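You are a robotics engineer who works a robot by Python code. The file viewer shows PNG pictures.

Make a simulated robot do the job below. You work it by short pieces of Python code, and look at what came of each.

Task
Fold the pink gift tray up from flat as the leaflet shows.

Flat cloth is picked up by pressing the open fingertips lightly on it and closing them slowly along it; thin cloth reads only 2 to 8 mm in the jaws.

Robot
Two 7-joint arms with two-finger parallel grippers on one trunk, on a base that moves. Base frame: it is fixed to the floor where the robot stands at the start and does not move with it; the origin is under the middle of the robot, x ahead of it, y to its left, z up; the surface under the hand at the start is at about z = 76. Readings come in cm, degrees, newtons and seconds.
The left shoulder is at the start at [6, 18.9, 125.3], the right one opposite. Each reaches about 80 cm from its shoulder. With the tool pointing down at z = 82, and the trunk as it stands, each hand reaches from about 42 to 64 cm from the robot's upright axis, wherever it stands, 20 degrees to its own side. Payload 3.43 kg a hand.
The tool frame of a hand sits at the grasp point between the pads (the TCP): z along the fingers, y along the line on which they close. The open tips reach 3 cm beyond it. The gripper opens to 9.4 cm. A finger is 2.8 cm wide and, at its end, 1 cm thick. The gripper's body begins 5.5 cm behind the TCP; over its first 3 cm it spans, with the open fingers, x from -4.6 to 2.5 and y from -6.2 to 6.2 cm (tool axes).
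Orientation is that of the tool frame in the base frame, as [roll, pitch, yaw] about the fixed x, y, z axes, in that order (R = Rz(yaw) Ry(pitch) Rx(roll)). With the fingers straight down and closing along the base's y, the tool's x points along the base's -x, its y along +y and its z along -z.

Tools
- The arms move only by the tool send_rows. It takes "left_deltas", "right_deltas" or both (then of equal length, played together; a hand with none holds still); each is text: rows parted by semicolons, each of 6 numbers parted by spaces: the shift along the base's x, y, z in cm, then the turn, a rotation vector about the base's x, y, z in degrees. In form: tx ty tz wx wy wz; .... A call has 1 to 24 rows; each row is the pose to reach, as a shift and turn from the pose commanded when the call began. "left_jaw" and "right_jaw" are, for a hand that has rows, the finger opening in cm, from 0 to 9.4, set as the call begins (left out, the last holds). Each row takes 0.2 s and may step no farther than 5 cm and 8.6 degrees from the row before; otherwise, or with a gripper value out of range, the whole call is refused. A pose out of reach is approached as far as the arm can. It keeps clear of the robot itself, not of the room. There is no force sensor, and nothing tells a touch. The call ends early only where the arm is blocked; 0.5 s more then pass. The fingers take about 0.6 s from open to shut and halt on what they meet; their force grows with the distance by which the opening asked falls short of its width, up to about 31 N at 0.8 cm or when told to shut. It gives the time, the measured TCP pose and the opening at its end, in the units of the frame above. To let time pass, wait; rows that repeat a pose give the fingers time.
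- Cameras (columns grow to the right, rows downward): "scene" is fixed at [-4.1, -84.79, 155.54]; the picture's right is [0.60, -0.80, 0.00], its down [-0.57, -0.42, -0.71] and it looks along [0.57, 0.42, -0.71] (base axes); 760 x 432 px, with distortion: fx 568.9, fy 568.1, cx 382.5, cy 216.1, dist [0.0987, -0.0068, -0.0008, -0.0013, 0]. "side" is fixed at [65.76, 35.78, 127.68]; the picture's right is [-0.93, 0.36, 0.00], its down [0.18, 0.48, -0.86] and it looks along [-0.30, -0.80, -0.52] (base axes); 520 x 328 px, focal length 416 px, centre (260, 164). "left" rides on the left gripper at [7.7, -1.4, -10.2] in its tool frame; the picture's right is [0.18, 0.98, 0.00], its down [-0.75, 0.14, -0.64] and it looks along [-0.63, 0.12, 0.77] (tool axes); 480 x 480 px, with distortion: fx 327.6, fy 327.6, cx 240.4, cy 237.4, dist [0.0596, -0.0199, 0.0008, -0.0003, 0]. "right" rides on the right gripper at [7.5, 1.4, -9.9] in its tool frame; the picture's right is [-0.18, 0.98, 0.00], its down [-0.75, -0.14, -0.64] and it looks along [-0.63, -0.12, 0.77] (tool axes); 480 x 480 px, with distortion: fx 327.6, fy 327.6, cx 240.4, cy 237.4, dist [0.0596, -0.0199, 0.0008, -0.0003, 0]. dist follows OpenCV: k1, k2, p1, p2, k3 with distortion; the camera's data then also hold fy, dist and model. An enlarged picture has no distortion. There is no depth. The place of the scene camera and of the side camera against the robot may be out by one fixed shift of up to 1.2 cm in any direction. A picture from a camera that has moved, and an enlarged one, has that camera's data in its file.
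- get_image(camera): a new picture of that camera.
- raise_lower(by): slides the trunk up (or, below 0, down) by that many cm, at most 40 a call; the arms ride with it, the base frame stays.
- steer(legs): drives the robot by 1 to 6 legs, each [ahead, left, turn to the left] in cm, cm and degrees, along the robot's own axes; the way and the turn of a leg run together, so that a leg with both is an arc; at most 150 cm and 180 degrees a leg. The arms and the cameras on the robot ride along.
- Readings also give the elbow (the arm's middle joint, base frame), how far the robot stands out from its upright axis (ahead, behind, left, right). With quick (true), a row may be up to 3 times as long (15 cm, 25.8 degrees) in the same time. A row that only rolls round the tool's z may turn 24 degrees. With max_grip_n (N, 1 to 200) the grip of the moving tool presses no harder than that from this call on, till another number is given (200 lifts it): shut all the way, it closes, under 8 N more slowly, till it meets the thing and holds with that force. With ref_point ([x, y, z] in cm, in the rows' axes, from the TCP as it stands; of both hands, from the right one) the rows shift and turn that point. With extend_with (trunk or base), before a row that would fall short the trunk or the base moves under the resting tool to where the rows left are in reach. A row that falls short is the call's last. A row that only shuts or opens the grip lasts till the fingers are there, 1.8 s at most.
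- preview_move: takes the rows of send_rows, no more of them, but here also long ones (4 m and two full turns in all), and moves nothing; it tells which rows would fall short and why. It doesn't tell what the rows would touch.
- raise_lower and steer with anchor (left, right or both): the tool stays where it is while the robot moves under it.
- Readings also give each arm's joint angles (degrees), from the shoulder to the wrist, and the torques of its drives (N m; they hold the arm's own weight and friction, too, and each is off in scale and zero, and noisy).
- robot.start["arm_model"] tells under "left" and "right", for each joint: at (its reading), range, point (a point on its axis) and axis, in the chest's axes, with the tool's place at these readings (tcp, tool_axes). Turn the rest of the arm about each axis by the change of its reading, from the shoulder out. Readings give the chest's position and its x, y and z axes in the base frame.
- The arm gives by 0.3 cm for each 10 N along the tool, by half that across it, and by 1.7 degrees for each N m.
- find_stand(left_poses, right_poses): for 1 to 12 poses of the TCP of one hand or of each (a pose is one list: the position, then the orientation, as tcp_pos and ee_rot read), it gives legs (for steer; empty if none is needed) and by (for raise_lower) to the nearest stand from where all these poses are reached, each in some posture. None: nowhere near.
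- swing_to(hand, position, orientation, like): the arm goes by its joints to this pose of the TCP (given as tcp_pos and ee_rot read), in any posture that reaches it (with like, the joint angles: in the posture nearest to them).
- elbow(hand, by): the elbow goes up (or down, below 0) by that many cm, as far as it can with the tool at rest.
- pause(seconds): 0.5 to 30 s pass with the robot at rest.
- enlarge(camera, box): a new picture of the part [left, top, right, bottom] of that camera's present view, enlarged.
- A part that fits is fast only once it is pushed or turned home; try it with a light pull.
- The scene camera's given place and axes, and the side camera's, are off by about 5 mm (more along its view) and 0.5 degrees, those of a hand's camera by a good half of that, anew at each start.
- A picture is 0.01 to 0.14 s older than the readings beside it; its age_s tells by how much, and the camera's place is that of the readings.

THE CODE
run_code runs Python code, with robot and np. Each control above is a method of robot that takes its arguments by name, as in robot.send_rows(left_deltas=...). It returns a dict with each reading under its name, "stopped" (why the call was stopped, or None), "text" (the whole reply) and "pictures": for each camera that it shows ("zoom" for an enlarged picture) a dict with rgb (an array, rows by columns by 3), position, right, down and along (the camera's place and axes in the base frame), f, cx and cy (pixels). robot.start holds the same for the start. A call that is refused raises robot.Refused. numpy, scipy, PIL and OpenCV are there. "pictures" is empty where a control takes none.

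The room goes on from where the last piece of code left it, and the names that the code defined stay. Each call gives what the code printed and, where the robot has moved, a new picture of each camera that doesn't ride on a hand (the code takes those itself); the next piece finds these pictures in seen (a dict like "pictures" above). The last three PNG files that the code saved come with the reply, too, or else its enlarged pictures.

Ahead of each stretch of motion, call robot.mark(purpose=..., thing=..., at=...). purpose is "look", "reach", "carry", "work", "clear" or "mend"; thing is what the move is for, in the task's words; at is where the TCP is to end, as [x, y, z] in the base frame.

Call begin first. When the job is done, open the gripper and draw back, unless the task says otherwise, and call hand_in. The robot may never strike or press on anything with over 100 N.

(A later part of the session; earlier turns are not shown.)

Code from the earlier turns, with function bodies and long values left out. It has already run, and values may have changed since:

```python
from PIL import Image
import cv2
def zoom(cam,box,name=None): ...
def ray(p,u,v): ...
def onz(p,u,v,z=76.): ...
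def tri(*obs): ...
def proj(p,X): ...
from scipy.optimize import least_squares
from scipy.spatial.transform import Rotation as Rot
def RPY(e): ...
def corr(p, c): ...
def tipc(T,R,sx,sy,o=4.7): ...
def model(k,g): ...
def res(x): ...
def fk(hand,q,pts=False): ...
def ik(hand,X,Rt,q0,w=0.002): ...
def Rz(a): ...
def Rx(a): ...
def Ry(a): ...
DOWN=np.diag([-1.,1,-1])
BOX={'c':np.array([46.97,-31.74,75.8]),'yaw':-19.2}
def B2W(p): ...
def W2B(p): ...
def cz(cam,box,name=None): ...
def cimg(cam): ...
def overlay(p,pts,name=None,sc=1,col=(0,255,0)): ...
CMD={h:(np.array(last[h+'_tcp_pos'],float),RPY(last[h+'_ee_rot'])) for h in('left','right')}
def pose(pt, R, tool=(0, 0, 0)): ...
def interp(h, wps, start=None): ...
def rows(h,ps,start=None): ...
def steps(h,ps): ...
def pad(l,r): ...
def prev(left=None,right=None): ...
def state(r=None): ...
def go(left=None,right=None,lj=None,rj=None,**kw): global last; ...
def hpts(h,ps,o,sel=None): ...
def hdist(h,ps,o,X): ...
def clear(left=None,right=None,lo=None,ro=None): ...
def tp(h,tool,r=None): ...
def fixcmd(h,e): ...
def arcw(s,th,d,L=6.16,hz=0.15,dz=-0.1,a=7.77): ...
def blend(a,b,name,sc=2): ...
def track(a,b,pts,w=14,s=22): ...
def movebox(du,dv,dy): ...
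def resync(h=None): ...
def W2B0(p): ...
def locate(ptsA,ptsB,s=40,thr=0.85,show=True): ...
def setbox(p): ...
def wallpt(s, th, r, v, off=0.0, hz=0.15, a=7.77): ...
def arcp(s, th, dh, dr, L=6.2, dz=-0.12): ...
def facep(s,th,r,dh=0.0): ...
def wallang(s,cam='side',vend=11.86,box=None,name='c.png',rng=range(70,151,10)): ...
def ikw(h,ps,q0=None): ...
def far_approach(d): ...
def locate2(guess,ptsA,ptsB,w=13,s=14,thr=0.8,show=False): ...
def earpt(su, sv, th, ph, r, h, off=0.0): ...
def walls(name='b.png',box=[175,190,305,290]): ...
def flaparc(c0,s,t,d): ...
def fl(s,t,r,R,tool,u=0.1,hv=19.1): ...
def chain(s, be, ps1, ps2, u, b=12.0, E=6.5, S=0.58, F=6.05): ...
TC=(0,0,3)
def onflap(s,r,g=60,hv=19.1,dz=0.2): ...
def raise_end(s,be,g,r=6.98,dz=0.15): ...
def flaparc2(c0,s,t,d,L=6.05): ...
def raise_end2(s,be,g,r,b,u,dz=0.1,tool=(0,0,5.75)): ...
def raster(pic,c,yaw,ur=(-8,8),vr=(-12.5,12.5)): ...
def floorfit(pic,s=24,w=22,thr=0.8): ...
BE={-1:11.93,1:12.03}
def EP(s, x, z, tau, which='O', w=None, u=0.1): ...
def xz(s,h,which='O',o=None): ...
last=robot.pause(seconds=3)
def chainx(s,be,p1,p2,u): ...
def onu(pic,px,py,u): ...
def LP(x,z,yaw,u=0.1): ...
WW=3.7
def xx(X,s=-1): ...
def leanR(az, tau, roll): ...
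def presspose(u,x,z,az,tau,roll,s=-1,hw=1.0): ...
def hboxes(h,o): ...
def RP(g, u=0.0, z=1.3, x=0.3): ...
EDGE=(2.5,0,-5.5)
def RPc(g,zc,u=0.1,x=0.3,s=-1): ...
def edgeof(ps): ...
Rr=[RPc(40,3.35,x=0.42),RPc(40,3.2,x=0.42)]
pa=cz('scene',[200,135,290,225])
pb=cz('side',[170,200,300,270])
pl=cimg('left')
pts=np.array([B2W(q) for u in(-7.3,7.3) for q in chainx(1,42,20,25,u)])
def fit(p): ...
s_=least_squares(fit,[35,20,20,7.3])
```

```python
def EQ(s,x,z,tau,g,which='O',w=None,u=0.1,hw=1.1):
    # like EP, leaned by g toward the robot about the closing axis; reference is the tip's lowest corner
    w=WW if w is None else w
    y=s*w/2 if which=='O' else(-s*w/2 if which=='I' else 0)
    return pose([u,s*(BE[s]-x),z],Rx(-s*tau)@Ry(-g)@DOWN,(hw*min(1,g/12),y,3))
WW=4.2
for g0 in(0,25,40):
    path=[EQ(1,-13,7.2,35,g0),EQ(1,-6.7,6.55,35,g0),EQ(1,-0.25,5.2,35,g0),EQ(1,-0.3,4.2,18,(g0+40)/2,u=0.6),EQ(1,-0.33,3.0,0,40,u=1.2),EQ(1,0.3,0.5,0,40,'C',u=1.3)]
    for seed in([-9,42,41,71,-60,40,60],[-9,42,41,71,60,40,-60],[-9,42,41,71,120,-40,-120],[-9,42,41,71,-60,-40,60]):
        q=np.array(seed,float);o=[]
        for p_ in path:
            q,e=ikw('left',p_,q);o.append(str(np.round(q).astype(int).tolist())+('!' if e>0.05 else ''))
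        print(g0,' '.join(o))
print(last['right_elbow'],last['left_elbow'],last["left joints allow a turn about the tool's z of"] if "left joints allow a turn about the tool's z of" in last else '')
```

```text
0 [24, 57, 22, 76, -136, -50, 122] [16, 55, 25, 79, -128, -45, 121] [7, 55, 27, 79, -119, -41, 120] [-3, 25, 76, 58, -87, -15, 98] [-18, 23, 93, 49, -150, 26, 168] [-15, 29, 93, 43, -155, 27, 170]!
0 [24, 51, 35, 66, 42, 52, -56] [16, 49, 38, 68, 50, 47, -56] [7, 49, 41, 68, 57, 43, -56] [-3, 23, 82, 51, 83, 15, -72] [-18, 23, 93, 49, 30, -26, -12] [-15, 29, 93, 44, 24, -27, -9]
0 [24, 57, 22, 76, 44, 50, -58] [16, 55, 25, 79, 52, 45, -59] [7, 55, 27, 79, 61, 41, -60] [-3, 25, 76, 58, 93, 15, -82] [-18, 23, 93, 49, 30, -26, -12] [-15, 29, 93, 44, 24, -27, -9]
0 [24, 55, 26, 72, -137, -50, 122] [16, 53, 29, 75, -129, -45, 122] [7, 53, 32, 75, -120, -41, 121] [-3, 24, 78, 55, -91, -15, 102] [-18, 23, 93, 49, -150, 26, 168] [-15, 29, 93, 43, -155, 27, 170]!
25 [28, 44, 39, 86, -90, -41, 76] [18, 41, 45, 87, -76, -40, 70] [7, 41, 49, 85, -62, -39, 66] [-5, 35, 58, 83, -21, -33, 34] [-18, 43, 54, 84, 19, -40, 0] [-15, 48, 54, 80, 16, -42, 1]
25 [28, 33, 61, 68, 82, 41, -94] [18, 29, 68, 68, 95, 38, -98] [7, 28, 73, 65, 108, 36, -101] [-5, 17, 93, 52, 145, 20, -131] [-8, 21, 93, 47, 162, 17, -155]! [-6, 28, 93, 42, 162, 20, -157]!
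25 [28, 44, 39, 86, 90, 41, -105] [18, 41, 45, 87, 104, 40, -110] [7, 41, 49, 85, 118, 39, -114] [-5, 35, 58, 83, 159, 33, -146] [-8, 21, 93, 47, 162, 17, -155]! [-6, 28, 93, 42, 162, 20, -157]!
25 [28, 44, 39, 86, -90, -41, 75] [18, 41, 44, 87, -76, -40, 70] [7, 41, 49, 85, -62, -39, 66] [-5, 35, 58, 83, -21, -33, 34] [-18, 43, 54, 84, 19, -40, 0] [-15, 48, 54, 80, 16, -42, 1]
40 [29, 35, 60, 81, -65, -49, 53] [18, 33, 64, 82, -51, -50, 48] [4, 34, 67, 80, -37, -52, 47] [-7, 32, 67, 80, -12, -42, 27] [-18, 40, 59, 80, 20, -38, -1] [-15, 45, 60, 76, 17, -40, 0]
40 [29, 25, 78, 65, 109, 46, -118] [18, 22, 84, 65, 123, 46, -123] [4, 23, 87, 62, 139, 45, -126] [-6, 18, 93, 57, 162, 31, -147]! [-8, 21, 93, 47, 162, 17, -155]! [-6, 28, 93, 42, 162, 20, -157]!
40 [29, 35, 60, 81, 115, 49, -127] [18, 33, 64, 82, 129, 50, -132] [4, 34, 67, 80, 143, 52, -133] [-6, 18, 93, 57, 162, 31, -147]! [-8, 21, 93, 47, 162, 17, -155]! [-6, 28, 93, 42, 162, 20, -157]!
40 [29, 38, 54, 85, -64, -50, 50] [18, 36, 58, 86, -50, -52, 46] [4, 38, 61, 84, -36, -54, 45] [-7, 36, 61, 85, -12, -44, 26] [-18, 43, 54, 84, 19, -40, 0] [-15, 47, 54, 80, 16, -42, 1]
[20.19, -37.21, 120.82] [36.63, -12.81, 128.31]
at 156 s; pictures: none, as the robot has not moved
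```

```python
up=LP(-0.3,13.0,-90,u=0.2)
for g0 in(25,40):
    path=[up,EQ(1,-13,12.5,35,g0),EQ(1,-13,7.2,35,g0),EQ(1,-10,6.55,35,g0),EQ(1,-6.7,6.55,35,g0),EQ(1,-3,6,35,g0),EQ(1,-0.25,5.2,35,g0),EQ(1,-0.3,4.7,26,(3*g0+40)/4,u=0.3),EQ(1,-0.3,4.2,18,(g0+40)/2,u=0.6),EQ(1,-0.3,3.6,9,(g0+120)/4,u=0.9),EQ(1,-0.33,3.0,0,40,u=1.2),EQ(1,0.3,0.5,0,40,'C',u=1.3)]
    prev(path,None)
def fkw(h,q):
    ch=np.array(last['chest position']);CA=np.array(last['chest axes']).T
    X,R=fk(h,q);return (ch+CA@X,CA@R)
qa,_=ikw('left',up)
for g0 in(25,40):
    pb_=EQ(1,-13,11.5,35,g0);qb,e=ikw('left',pb_,[28,40,45,82,-80,-45,66]);print(np.round(qa),np.round(qb),e)
    for t in np.linspace(0,1,9):
        ps_=fkw('left',qa+(qb-qa)*t);X=np.array([W2B(p) for p in hpts('left',ps_,4.2)[::2]])
        tip=W2B(ps_[0]+ps_[1]@np.array(TC))
        print(round(t,2),'tip',tip,'minz',round(X[:,2].min(),1),'toolz',np.round(ps_[1][:,2]@Rz(BOX['yaw']),2))
```

```text
L steps (np.float64(12.82), np.float64(104.48)) 12
left hand would fall short: row 10, 11, 12 (row 10: joint 3, 5 at its end (1 is at the shoulder); short by 0.5 cm and 4.0 degrees; another posture of the arm reaches the last pose; with extend_with the robot looks for a place from which the rows are in reach)
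L steps (np.float64(12.76), np.float64(111.75)) 12
left hand would fall short: row 10, 11, 12 (row 10: joint 3, 5 at its end (1 is at the shoulder); short by 1.0 cm and 9.0 degrees; another posture of the arm reaches the last pose; with extend_with the robot looks for a place from which the rows are in reach)
[ -9.  32.  39.  77.  -0.  32. -79.] [ 28.  36.  39.  90. -94. -41.  81.] 0.0008836566425908437
0.0 tip [ 0.2  12.33 13.  ] minz 14.0 toolz [-0. -0. -1.]
0.12 tip [ 3.2  17.27 12.41] minz 12.9 toolz [ 0.14  0.07 -0.99]
0.25 tip [ 5.63 21.14 12.23] minz 12.3 toolz [ 0.26  0.09 -0.96]
0.38 tip [ 7.35 23.85 12.22] minz 11.9 toolz [ 0.37  0.07 -0.93]
0.5 tip [ 8.22 25.44 12.25] minz 11.8 toolz [ 0.45  0.01 -0.89]
0.62 tip [ 8.09 26.   12.27] minz 12.0 toolz [ 0.5  -0.09 -0.86]
0.75 tip [ 6.87 25.72 12.32] minz 12.2 toolz [ 0.51 -0.22 -0.83]
0.88 tip [ 4.53 24.82 12.54] minz 11.6 toolz [ 0.49 -0.37 -0.79]
1.0 tip [ 1.1  23.58 13.09] minz 11.6 toolz [ 0.42 -0.52 -0.74]
[ -9.  32.  39.  77.  -0.  32. -79.] [ 29.  29.  54.  91. -67. -48.  55.] 0.0008310031456354469
0.0 tip [ 0.2  12.33 13.  ] minz 14.0 toolz [-0. -0. -1.]
0.12 tip [ 2.43 16.89 11.89] minz 12.5 toolz [ 0.13  0.04 -0.99]
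0.25 tip [ 4.07 20.61 11.18] minz 11.3 toolz [ 0.24  0.06 -0.97]
0.38 tip [ 5.11 23.37 10.77] minz 10.5 toolz [ 0.35  0.04 -0.94]
0.5 tip [ 5.52 25.13 10.59] minz 10.2 toolz [ 0.44 -0.01 -0.9 ]
0.62 tip [ 5.29 25.93 10.66] minz 10.4 toolz [ 0.52 -0.09 -0.85]
0.75 tip [ 4.43 25.85 11.06] minz 10.8 toolz [ 0.58 -0.19 -0.79]
0.88 tip [ 2.96 25.05 11.89] minz 10.8 toolz [ 0.62 -0.31 -0.72]
1.0 tip [ 0.94 23.71 13.29] minz 11.4 toolz [ 0.64 -0.44 -0.63]
at 156 s; pictures: scene, side
```

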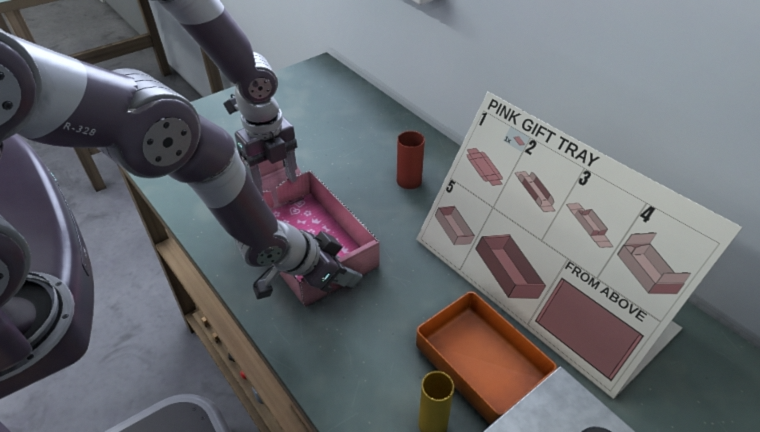

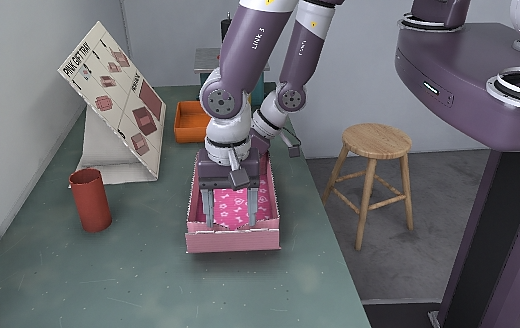

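```python
up=LP(-0.5,15.0,-90,u=0.2)
L=interp('left',[(1,LP(0.0,5.9,-90,u=0.2)),(3,LP(-0.2,9.5,-90,u=0.2)),(5,up)]);L=[(CMD['left'][0]+(p-CMD['left'][0]),R_) for p,R_ in L]
# keep the lift straight above where the fingers stand
base=W2B(CMD['left'][0]+CMD['left'][1]@np.array(TC));print(base)
x0_=BE[1]-base[1]
L=interp('left',[(1,LP(x0_,5.9,-90,u=0.2)),(3,LP(x0_,9.5,-90,u=0.2)),(5,LP(x0_-0.3,15.0,-90,u=0.2))])
Rr=interp('right',[(2,RPc(40,3.85,x=0.35))])
prev(L,Rr)
robot.mark(purpose='reach',thing='left inner wall (flap) of the gift tray',at=[float(v) for v in EQ(1,-13,7.2,35,25)[0]])
r=go(L,Rr,rj=0,max_grip_n=200)
pb=cz('side',[170,170,310,280],'a.png');pd=cz('side',[185,135,290,195],'b.png');pa=cz('scene',[200,135,330,235],'c.png')
```

```text
[ 0.21 12.28  5.45]
L steps (np.float64(3.02), np.float64(0.17)) 5
R steps (np.float64(0.33), np.float64(0.0)) 5
every row is in reach
left tcp(box) [ 0.09 12.59 17.88] err [-0.11  0.01 -0.12] roterr [0.1 0.3 0. ] open 6.15 q [-9, 28, 39, 79, 0, 34, -80] tq [0.29, -13.61, -8.66, -4.42, 0.0, 0.08, 0.02]
right tcp(box) [ -0.01 -11.54   3.57] err [-0.37  0.04  0.03] roterr [-0.39  1.6  -0.31] open 1.31 q [-14, 28, 92, 45, -160, 25, 171] tq [-1.16, -5.03, -4.56, -1.59, 0.09, 0.46, -0.03]
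t 158.0 stopped None chest z 118.22
at 158 s; pictures: scene, side, a.png, b.png, c.png
```

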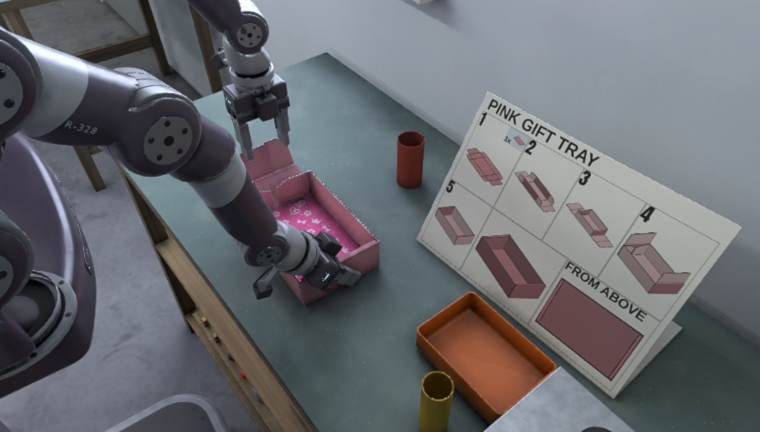

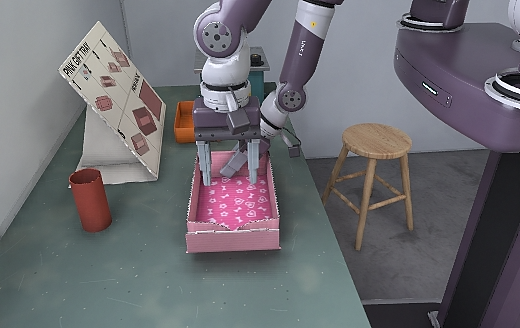

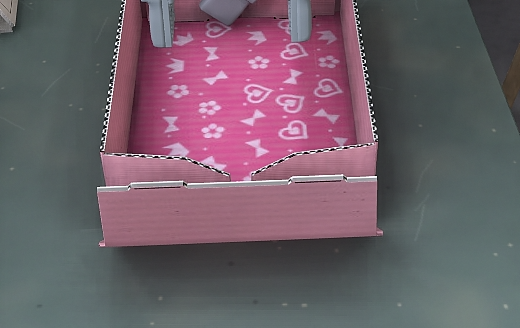

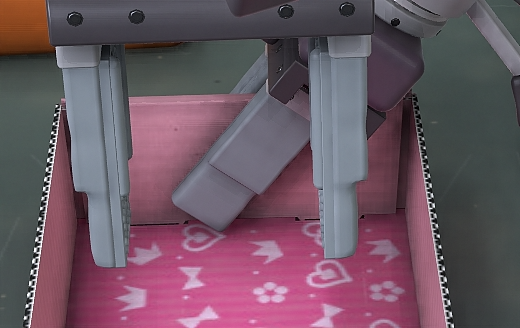

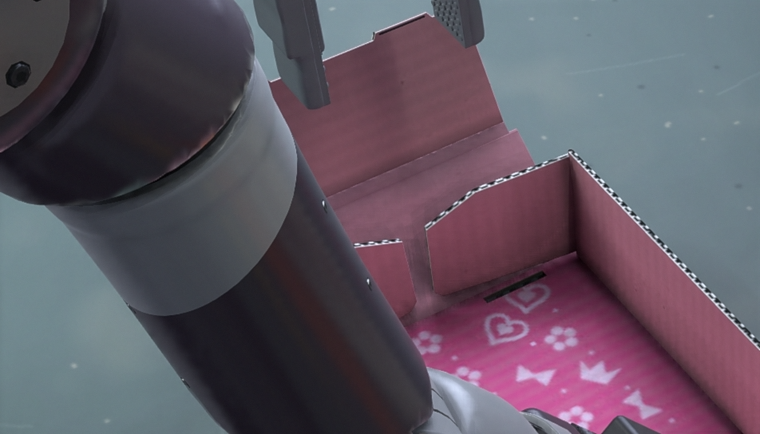

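```python
WW=4.2
pb_=EQ(1,-13,11.0,35,25)
qa=np.array(last['left_joint angles']);qb,e=ikw('left',pb_,[28,38,42,86,-88,-42,76]);print(np.round(qb),e)
for t in np.linspace(0,1,9):
    ps_=fkw('left',qa+(qb-qa)*t);X=np.array([W2B(p) for p in hpts('left',ps_,6.1)[::2]])
    m=X[:,1]<20.5
    print(round(t,2),'tip',W2B(ps_[0]+ps_[1]@np.array(TC)),'minz',round(X[:,2].min(),1),'minz over tray',round(X[m,2].min(),1) if m.any() else None)
ori=Rot.from_matrix(pb_[1]).as_euler('xyz',degrees=True);print(ori,np.abs(RPY(ori)-pb_[1]).max())
```

```text
[ 28.  36.  40.  90. -93. -41.  80.] 0.00027396439134745197
0.0 tip [-0.   12.59 15.05] minz 16.0 minz over tray 16.0
0.12 tip [ 3.03 17.58 14.12] minz 14.5 minz over tray 14.5
0.25 tip [ 5.49 21.49 13.6 ] minz 13.4 minz over tray 13.5
0.38 tip [ 7.24 24.23 13.25] minz 12.6 minz over tray 14.9
0.5 tip [ 8.13 25.81 12.93] minz 12.2 minz over tray 20.8
0.62 tip [ 8.03 26.33 12.61] minz 12.2 minz over tray None
0.75 tip [ 6.83 25.97 12.34] minz 12.1 minz over tray None
0.88 tip [ 4.51 24.96 12.26] minz 11.0 minz over tray None
1.0 tip [ 1.09 23.57 12.58] minz 10.5 minz over tray 15.2
[-142.31   20.25  177.47] 2.220446049250313e-16
at 158 s; pictures: none, as the robot has not moved
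```

```python
r=robot.swing_to(hand='left',position=[float(v) for v in pb_[0]],orientation=[float(v) for v in ori],like=[float(v) for v in qb]);last=r
CMD['left']=pb_
state();print(r['stopped'])
print(xz(1,'left','O'),xz(1,'left','I'))
pb=cz('side',[150,130,330,290],'a.png');pa=cz('scene',[180,110,330,235],'b.png')
pl=cimg('left');Image.fromarray(cv2.resize(pl['rgb'],None,fx=2,fy=2,interpolation=cv2.INTER_CUBIC)).save('c.png')
```

```text
left tcp(box) [-0.24 25.14 14.85] err [-0.07  0.    0.04] roterr [-0.2   0.   -0.04] open 6.15 q [28, 55, 4, 114, -86, -41, 71] tq [-0.13, -14.6, -5.87, -2.33, 0.09, -0.83, 0.02]
right tcp(box) [ -0.01 -11.48   3.58] err [-0.36  0.1   0.04] roterr [-0.39  1.5  -0.11] open 1.31 q [-14, 28, 92, 45, -160, 25, 172] tq [-1.36, -5.23, -4.13, -1.05, -0.15, 0.18, 0.13]
t 161.7 stopped None chest z 118.12
None
[-14.05  10.86] [-9.03 14.4 ]
at 162 s; pictures: scene, side, a.png, b.png, c.png
```

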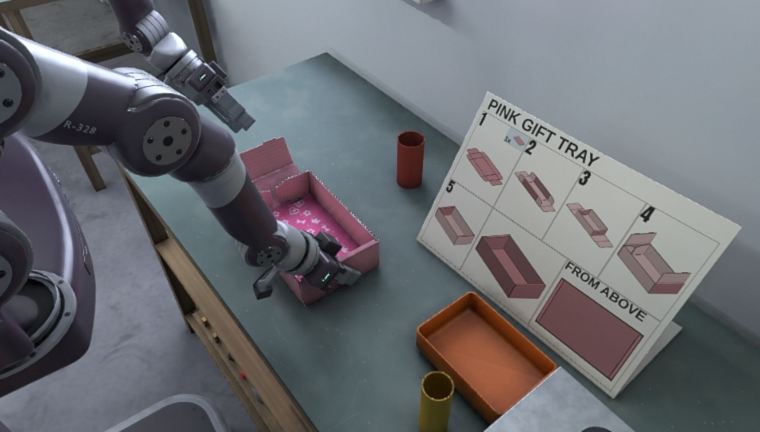

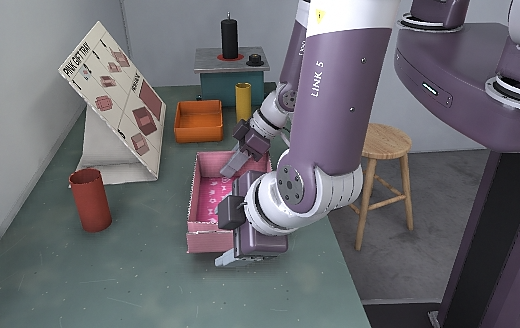

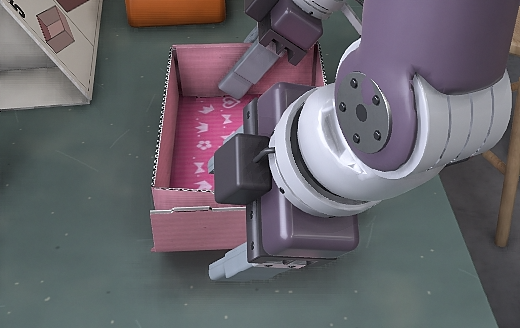

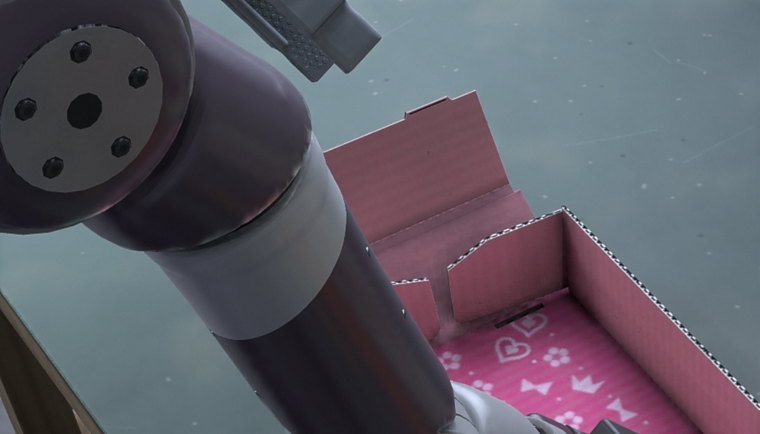

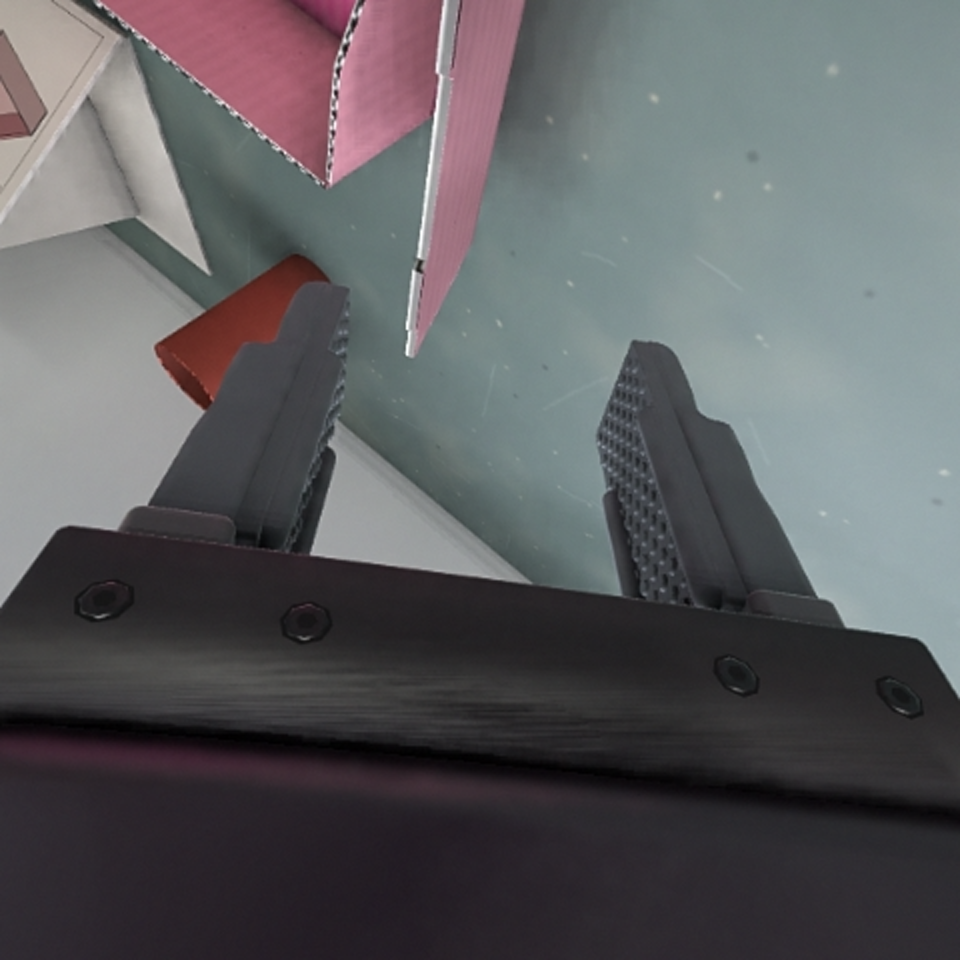

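```python
X,e=tri((pa,477,91),(pb,150,212),(pl,411/2,355/2));print('tip',xx(X,1),e)
X,e=tri((pa,563,208),(pb,152,188),(pl,327/2,184/2));print('far wall corner',xx(X,1),e)
X,e=tri((pa,521,192),(pb,152,252));print('wall top',xx(X,1),e)
g0=25
path=[EQ(1,-13,7.2,35,g0),EQ(1,-10,6.55,35,g0),EQ(1,-6.7,6.55,35,g0),EQ(1,-3,6,35,g0),EQ(1,-0.25,5.2,35,g0),EQ(1,-0.3,4.7,26,(3*g0+40)/4,u=0.3),EQ(1,-0.3,4.2,18,(g0+40)/2,u=0.6),EQ(1,-0.3,3.6,9,(g0+120)/4,u=0.9),EQ(1,-0.33,3.0,0,40,u=1.2),EQ(1,0.3,0.5,0,40,'C',u=1.3),EQ(1,0.3,-0.5,0,40,'C',u=1.3)]
prev(path,None)
print(clear(path,None,4.2,None))
def tipbox(ps_,w,s=1,hw=1.1):
    # inner finger's tip corners (x,z): pad side and back, both edges
    o=[]
    for yy in(-s*w/2,-s*(w/2+1.0)):
        for xx_ in(hw,-hw):
            q=W2B(ps_[0]+ps_[1]@np.array([xx_,yy,3]));o.append((round(float(BE[s]-s*q[1]),2),round(float(q[2]),2)))
    return o
for p_ in path: print(tipbox(p_,4.2))
```

```text
tip [ 7.03 -7.64 10.2 ] [0.03, 0.03, 0.03]
far wall corner [7.84 0.1  6.28] [0.06, 0.1, 0.07]
wall top [ 7.72 -5.16  3.97] [0.02, 0.02]
L steps (np.float64(3.8), np.float64(9.75)) 11
every row is in reach
[27.28 24.29 20.99 17.31 14.63 14.44 14.04 12.84 10.84 12.31 12.31]
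[(-9.56, 9.61), (-10.09, 10.37), (-8.74, 10.18), (-9.27, 10.94)]
[(-6.56, 8.96), (-7.09, 9.72), (-5.74, 9.53), (-6.27, 10.29)]
[(-3.26, 8.96), (-3.79, 9.72), (-2.44, 9.53), (-2.97, 10.29)]
[(0.44, 8.41), (-0.09, 9.17), (1.26, 8.98), (0.73, 9.74)]
[(3.19, 7.61), (2.66, 8.37), (4.01, 8.18), (3.48, 8.94)]
[(3.47, 6.54), (3.01, 7.49), (4.37, 6.98), (3.91, 7.93)]
[(3.69, 5.5), (3.33, 6.62), (4.65, 5.81), (4.28, 6.93)]
[(3.85, 4.26), (3.64, 5.54), (4.84, 4.41), (4.63, 5.7)]
[(3.87, 3.0), (3.87, 4.41), (4.87, 3.0), (4.87, 4.41)]
[(2.4, 0.5), (2.4, 1.91), (3.4, 0.5), (3.4, 1.91)]
[(2.4, -0.5), (2.4, 0.91), (3.4, -0.5), (3.4, 0.91)]
at 162 s; pictures: scene, side
```

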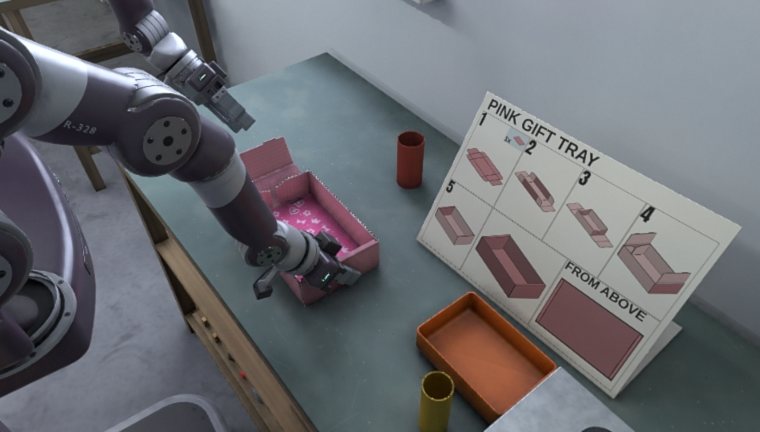

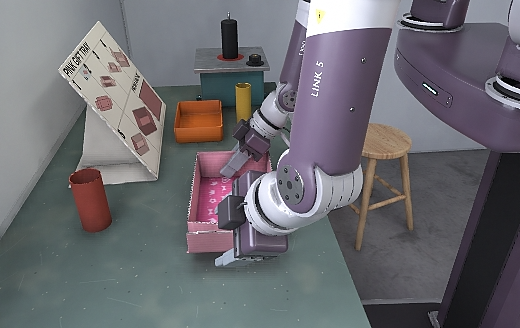

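```python
g0=25
L=interp('left',[(3,EQ(1,-13.0,7.0,35,g0)),(5,EQ(1,-11.8,6.1,35,g0)),(8,EQ(1,-9.0,6.4,35,g0)),(11,EQ(1,-6.7,6.5,35,g0)),(14,EQ(1,-4.3,6.3,35,g0))])
print(steps('left',L))
robot.mark(purpose='work',thing='left end wall and inner wall of the gift tray',at=[float(v) for v in EQ(1,-0.25,5.2,35,g0)[0]])
r=go(L,None,lj=4.2)
print(tipbox((np.array(last['left_tcp_pos']),RPY(last['left_ee_rot'])),4.2))
pb=cz('side',[150,130,330,290],'a.png');pa=cz('scene',[220,130,330,225],'b.png')
pl=cimg('left');Image.fromarray(cv2.resize(pl['rgb'],None,fx=2,fy=2,interpolation=cv2.INTER_CUBIC)).save('c.png')
```

```text
(np.float64(1.72), np.float64(0.0))
left tcp(box) [-0.19 16.51 10.2 ] err [-0.02  0.07  0.09] roterr [-0.23  0.1   0.06] open 4.26 q [14, 59, 11, 112, -62, -43, 57] tq [0.31, -13.08, -5.28, -0.47, -0.16, -0.6, 0.05]
right tcp(box) [ -0.01 -11.48   3.58] err [-0.36  0.1   0.04] roterr [-0.39  1.5  -0.21] open 1.31 q [-14, 28, 92, 45, -160, 25, 172] tq [-0.85, -5.04, -3.52, -1.4, -0.08, 0.18, 0.08]
t 165.0 stopped None chest z 118.12
[(-0.92, 8.81), (-1.46, 9.57), (-0.11, 9.39), (-0.65, 10.14)]
at 165 s; pictures: scene, side, a.png, b.png, c.png
```

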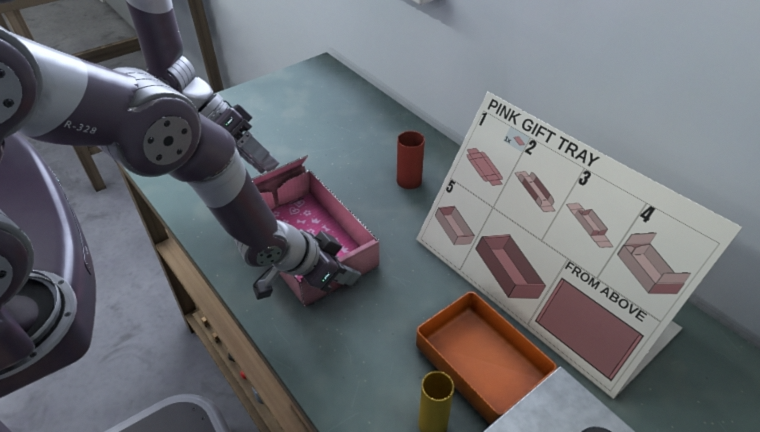

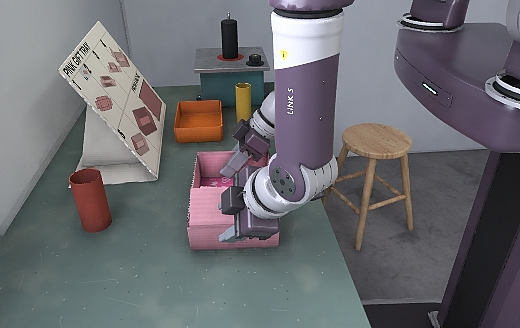

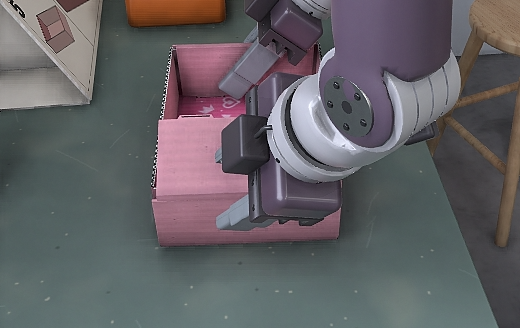

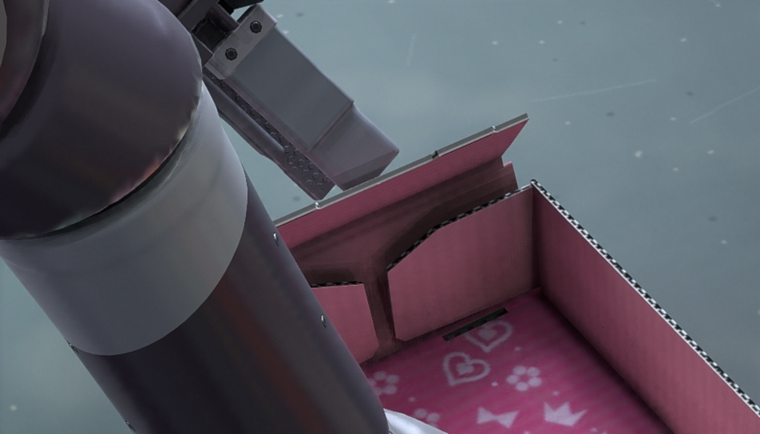

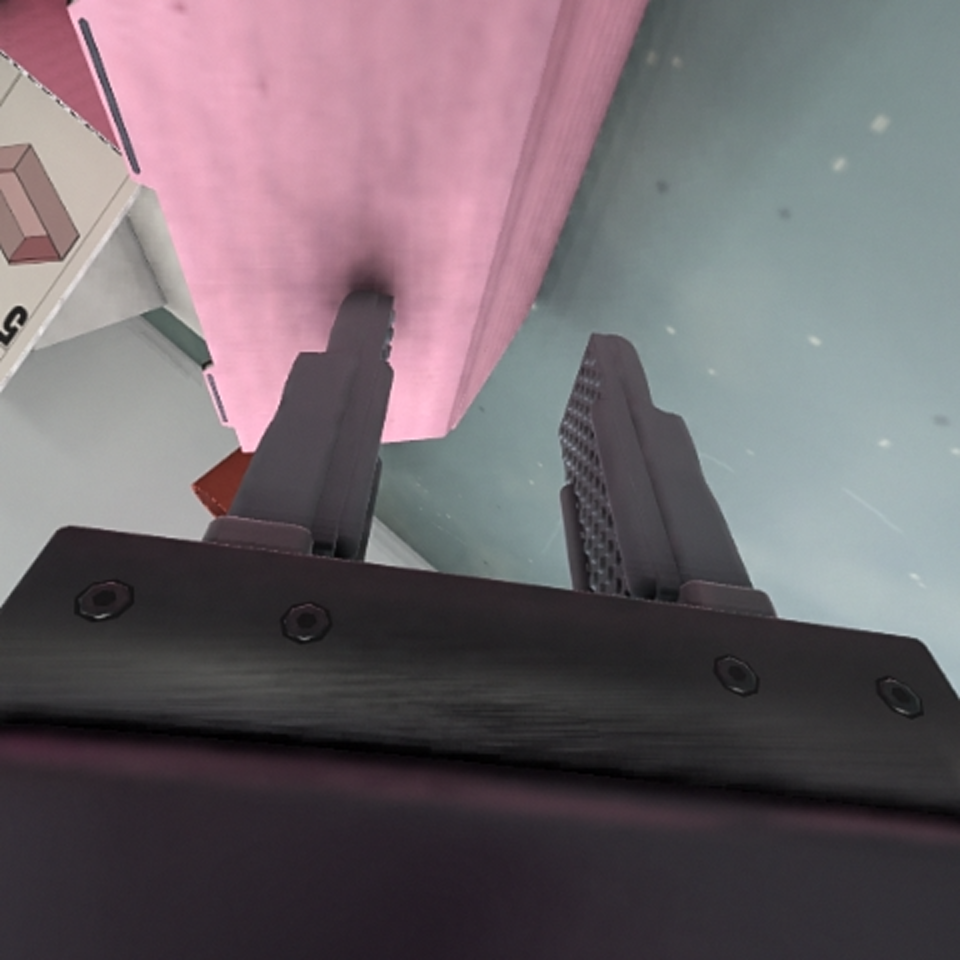

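```python
L=interp('left',[(3,EQ(1,-2.4,5.9,35,g0)),(6,EQ(1,-1.0,5.5,35,g0)),(8,EQ(1,-0.3,5.2,35,g0)),(11,EQ(1,-0.25,4.8,27,29,u=0.3))])
print(steps('left',L))
r=go(L,None)
print(tipbox((np.array(last['left_tcp_pos']),RPY(last['left_ee_rot'])),4.2), xz(1,'left','O'))
pb=cz('side',[170,160,260,260],'a.png');pa=cz('scene',[250,150,330,215],'b.png')
pl=cimg('left');Image.fromarray(cv2.resize(pl['rgb'],None,fx=2,fy=2,interpolation=cv2.INTER_CUBIC)).save('c.png')
```

```text
(np.float64(0.7), np.float64(2.98))
left tcp(box) [-0.14 12.    8.78] err [0.05 0.16 0.21] roterr [ 0.02 -0.    0.09] open 4.27 q [2, 57, 16, 112, -36, -43, 41] tq [-1.0, -12.28, -4.87, -1.74, -0.39, -0.62, 0.13]
right tcp(box) [  0.   -11.54   3.55] err [-0.36  0.04  0.01] roterr [-0.38  1.8  -0.61] open 1.31 q [-14, 29, 92, 45, -160, 24, 171] tq [-1.71, -5.73, -3.47, -0.6, -0.23, 0.24, -0.08]
t 167.6 stopped None chest z 118.12
[(3.33, 6.92), (2.84, 7.87), (4.22, 7.37), (3.73, 8.32)] [-0.69  5.47]
at 168 s; pictures: scene, side, a.png, b.png, c.png
```

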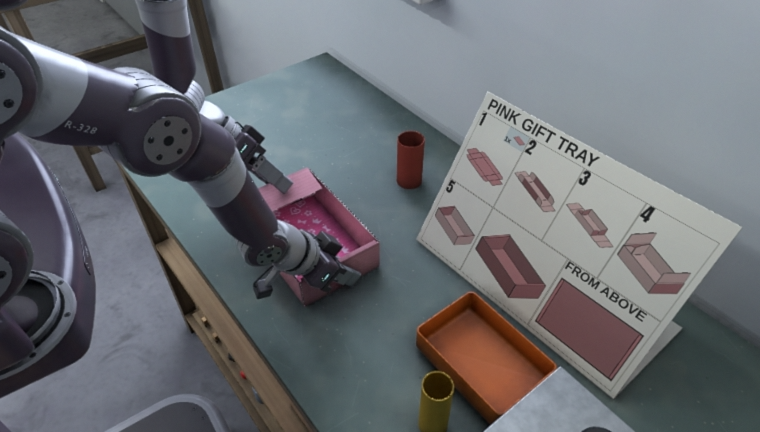

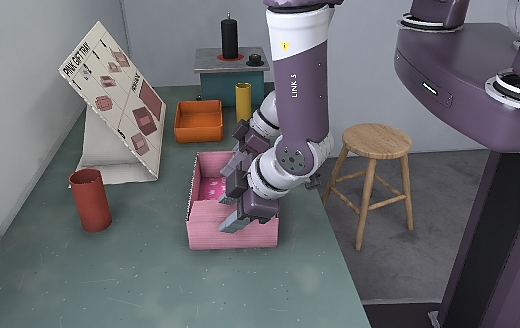

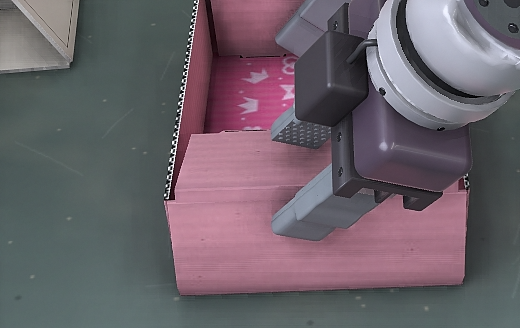

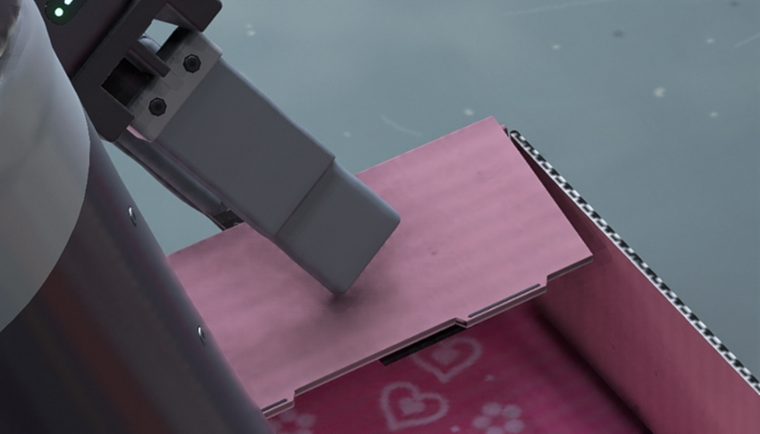

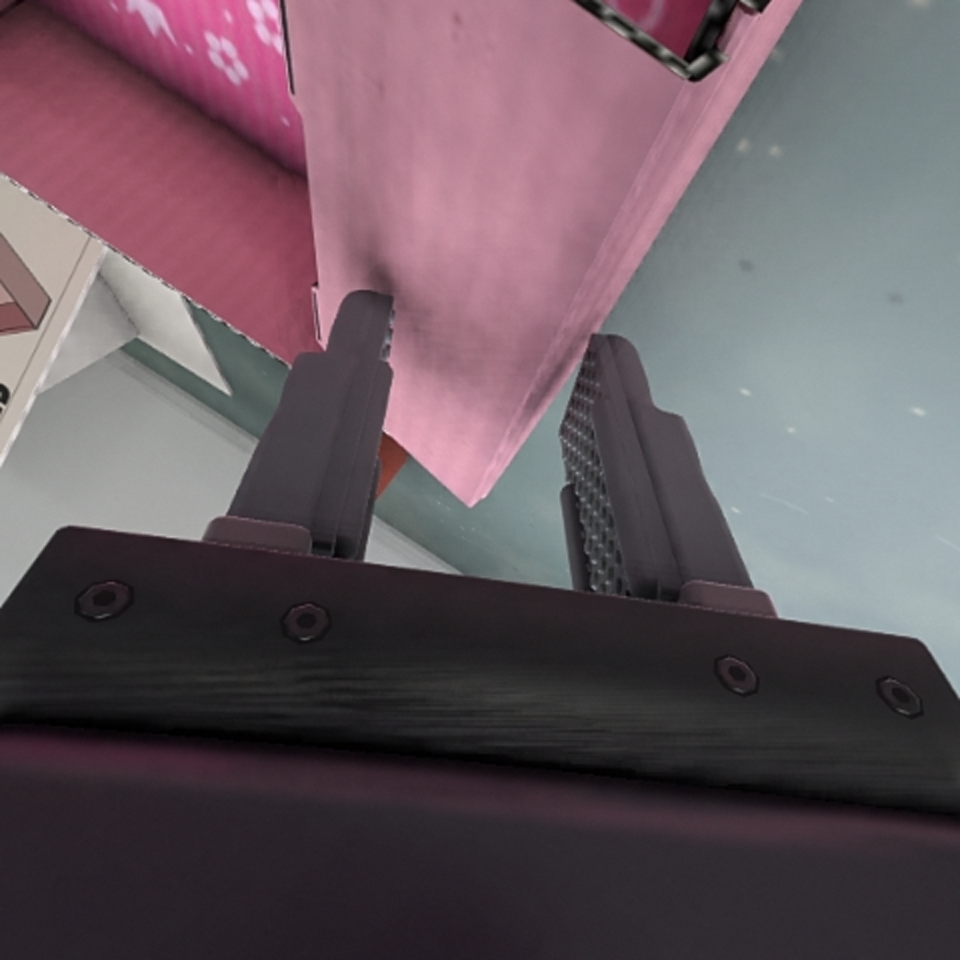

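```python
WW=3.7
L=interp('left',[(3,EQ(1,-0.25,4.3,18,33,u=0.6)),(6,EQ(1,-0.28,3.6,8,37,u=0.95)),(9,EQ(1,-0.3,2.9,0,40,u=1.25))])
prev(L,None)
robot.mark(purpose='work',thing='left inner wall of the gift tray',at=[float(v) for v in L[-1][0]])
r=go(L,None,lj=3.7)
print(tipbox((np.array(last['left_tcp_pos']),RPY(last['left_ee_rot'])),3.7), xz(1,'left','O'),tp('left',EDGE))
pb=cz('side',[170,160,260,260],'a.png');pa=cz('scene',[250,150,330,215],'b.png')
pl=cimg('left');Image.fromarray(cv2.resize(pl['rgb'],None,fx=2,fy=2,interpolation=cv2.INTER_CUBIC)).save('c.png')
```

```text
L steps (np.float64(0.39), np.float64(3.59)) 9
every row is in reach
left tcp(box) [ 0.04 10.64  6.15] err [-0.13  0.16  0.24] roterr [ 0.08 -0.1   0.07] open 3.83 q [-18, 60, 21, 108, 16, -49, 4] tq [-3.21, -12.5, -4.25, -1.37, -1.06, 0.03, 0.14]
right tcp(box) [ -0.02 -11.57   3.55] err [-0.38  0.01  0.01] roterr [-0.38  1.8  -0.61] open 1.31 q [-14, 29, 92, 45, -159, 24, 171] tq [-2.27, -5.65, -3.77, -1.19, -0.52, 0.01, -0.06]
t 169.9 stopped None chest z 118.13
[(3.23, 3.14), (3.23, 4.56), (4.23, 3.14), (4.23, 4.56)] [-0.53  3.86] [-5.42 10.63  8.75]
at 170 s; pictures: scene, side, a.png, b.png, c.png
```

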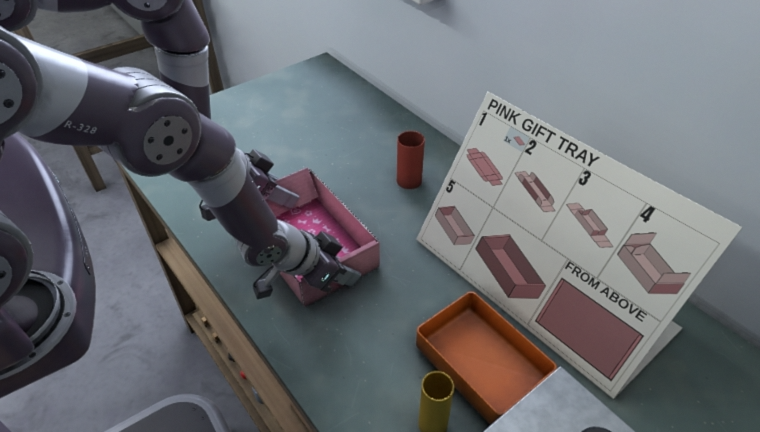

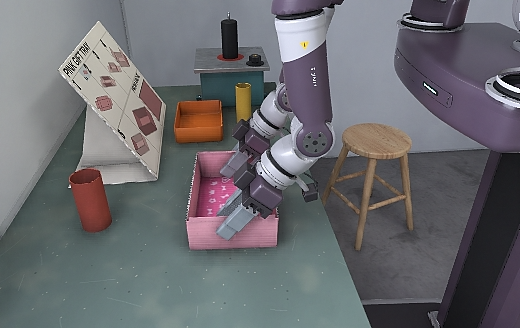

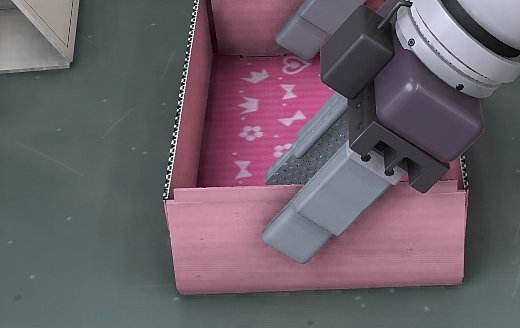

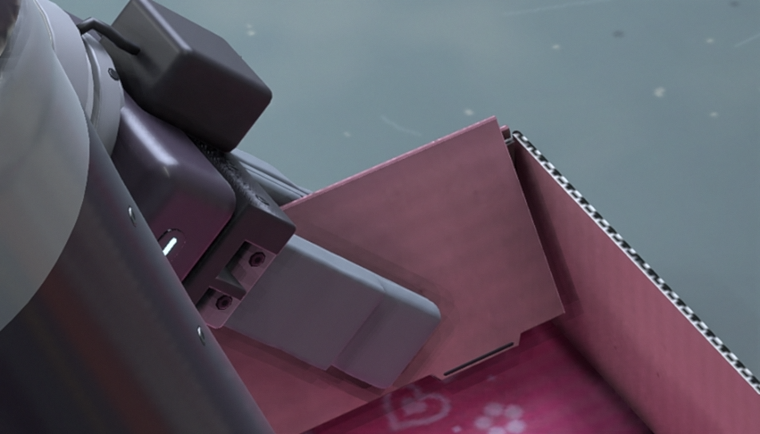

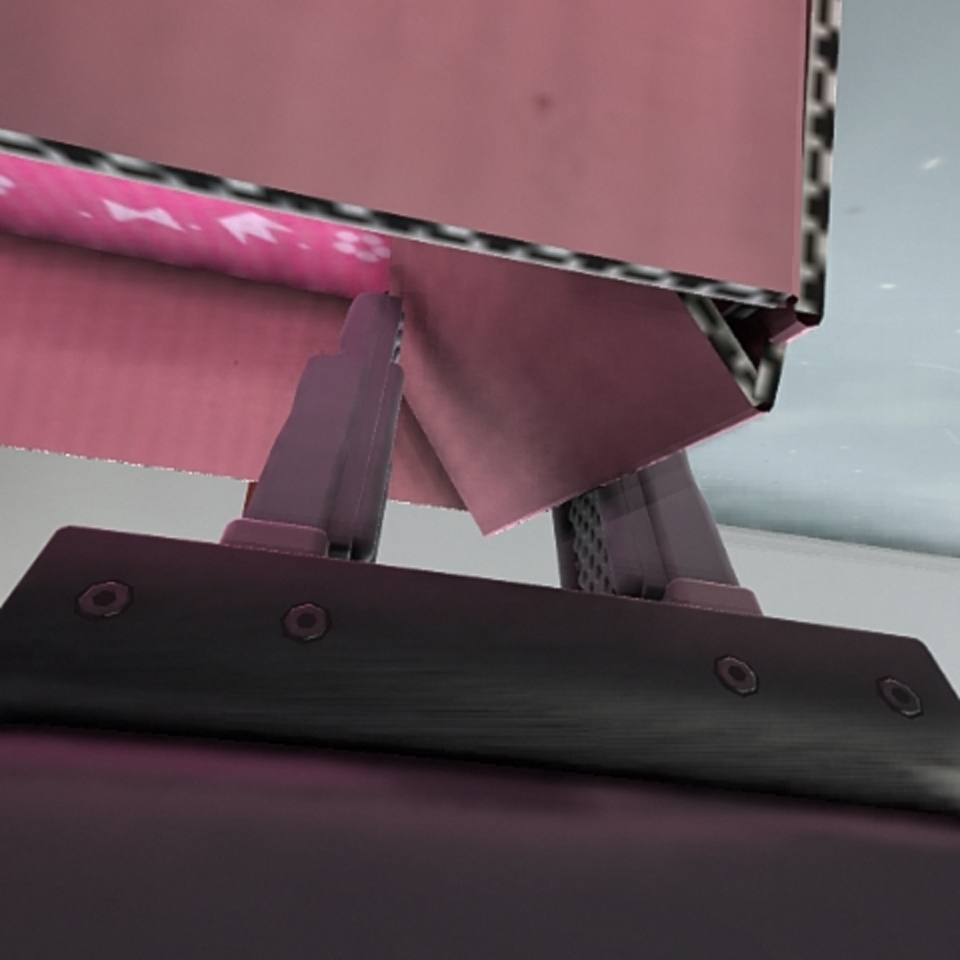

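```python
robot.mark(purpose='work',thing='left inner wall of the gift tray, pressed out against the ears',at=[float(v) for v in EQ(1,0.15,1.6,0,40,'C',u=1.3)[0]])
L=interp('left',[(4,EQ(1,0.75,2.1,0,40,'C',u=1.3))])
r=go(L,None,lj=0,max_grip_n=6)
print(tipbox((np.array(last['left_tcp_pos']),RPY(last['left_ee_rot'])),last['left_opening']), xz(1,'left','O'),tp('left',EDGE))
pz=cz('left',[160,100,440,300],'a.png')
if last['left_opening']<3.2 and not r['stopped']:
    L=interp('left',[(3,EQ(1,0.15,1.6,0,40,'C',u=1.3))])
    r=go(L,None,lj=0,max_grip_n=200)
    print(tipbox((np.array(last['left_tcp_pos']),RPY(last['left_ee_rot'])),last['left_opening']), xz(1,'left','O'),tp('left',EDGE))
pa=cz('scene',[250,150,330,215],'b.png')
pl=cimg('left');Image.fromarray(cv2.resize(pl['rgb'],None,fx=2,fy=2,interpolation=cv2.INTER_CUBIC)).save('c.png')
```

```text
left tcp(box) [ 0.01 10.98  5.2 ] err [-0.21 -0.3   0.09] roterr [-0.31  0.2  -0.15] open 2.98 q [-16, 62, 21, 107, 14, -49, 4] tq [1.57, -12.47, -4.61, -0.98, 0.82, -0.55, -0.02]
right tcp(box) [ -0.02 -11.56   3.55] err [-0.37  0.02  0.01] roterr [-0.31  1.7  -0.55] open 1.31 q [-14, 28, 92, 45, -160, 24, 172] tq [-0.42, -4.75, -3.93, -0.84, 0.05, 0.3, -0.22]
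t 171.0 stopped None chest z 118.1
[(2.56, 2.2), (2.56, 3.61), (3.56, 2.2), (3.56, 3.61)] [-0.42  2.89] [-5.43 11.01  7.83]
left tcp(box) [ 0.17 11.83  4.86] err [-0.05 -0.05  0.25] roterr [-0.31  0.1  -0.05] open 1.39 q [-15, 62, 22, 106, 13, -50, 4] tq [-3.0, -11.49, -3.85, -1.19, -0.87, -0.03, -0.06]
right tcp(box) [ -0.01 -11.54   3.55] err [-0.37  0.04  0.01] roterr [-0.38  1.7  -0.61] open 1.31 q [-14, 29, 92, 45, -160, 24, 171] tq [-1.92, -5.59, -3.39, -0.73, -0.28, 0.26, -0.05]
t 172.8 stopped None chest z 118.12
[(0.91, 1.86), (0.91, 3.27), (1.91, 1.86), (1.91, 3.27)] [-0.48  2.55] [-5.28 11.85  7.48]
at 174 s; pictures: scene, side, a.png, b.png, c.png
```

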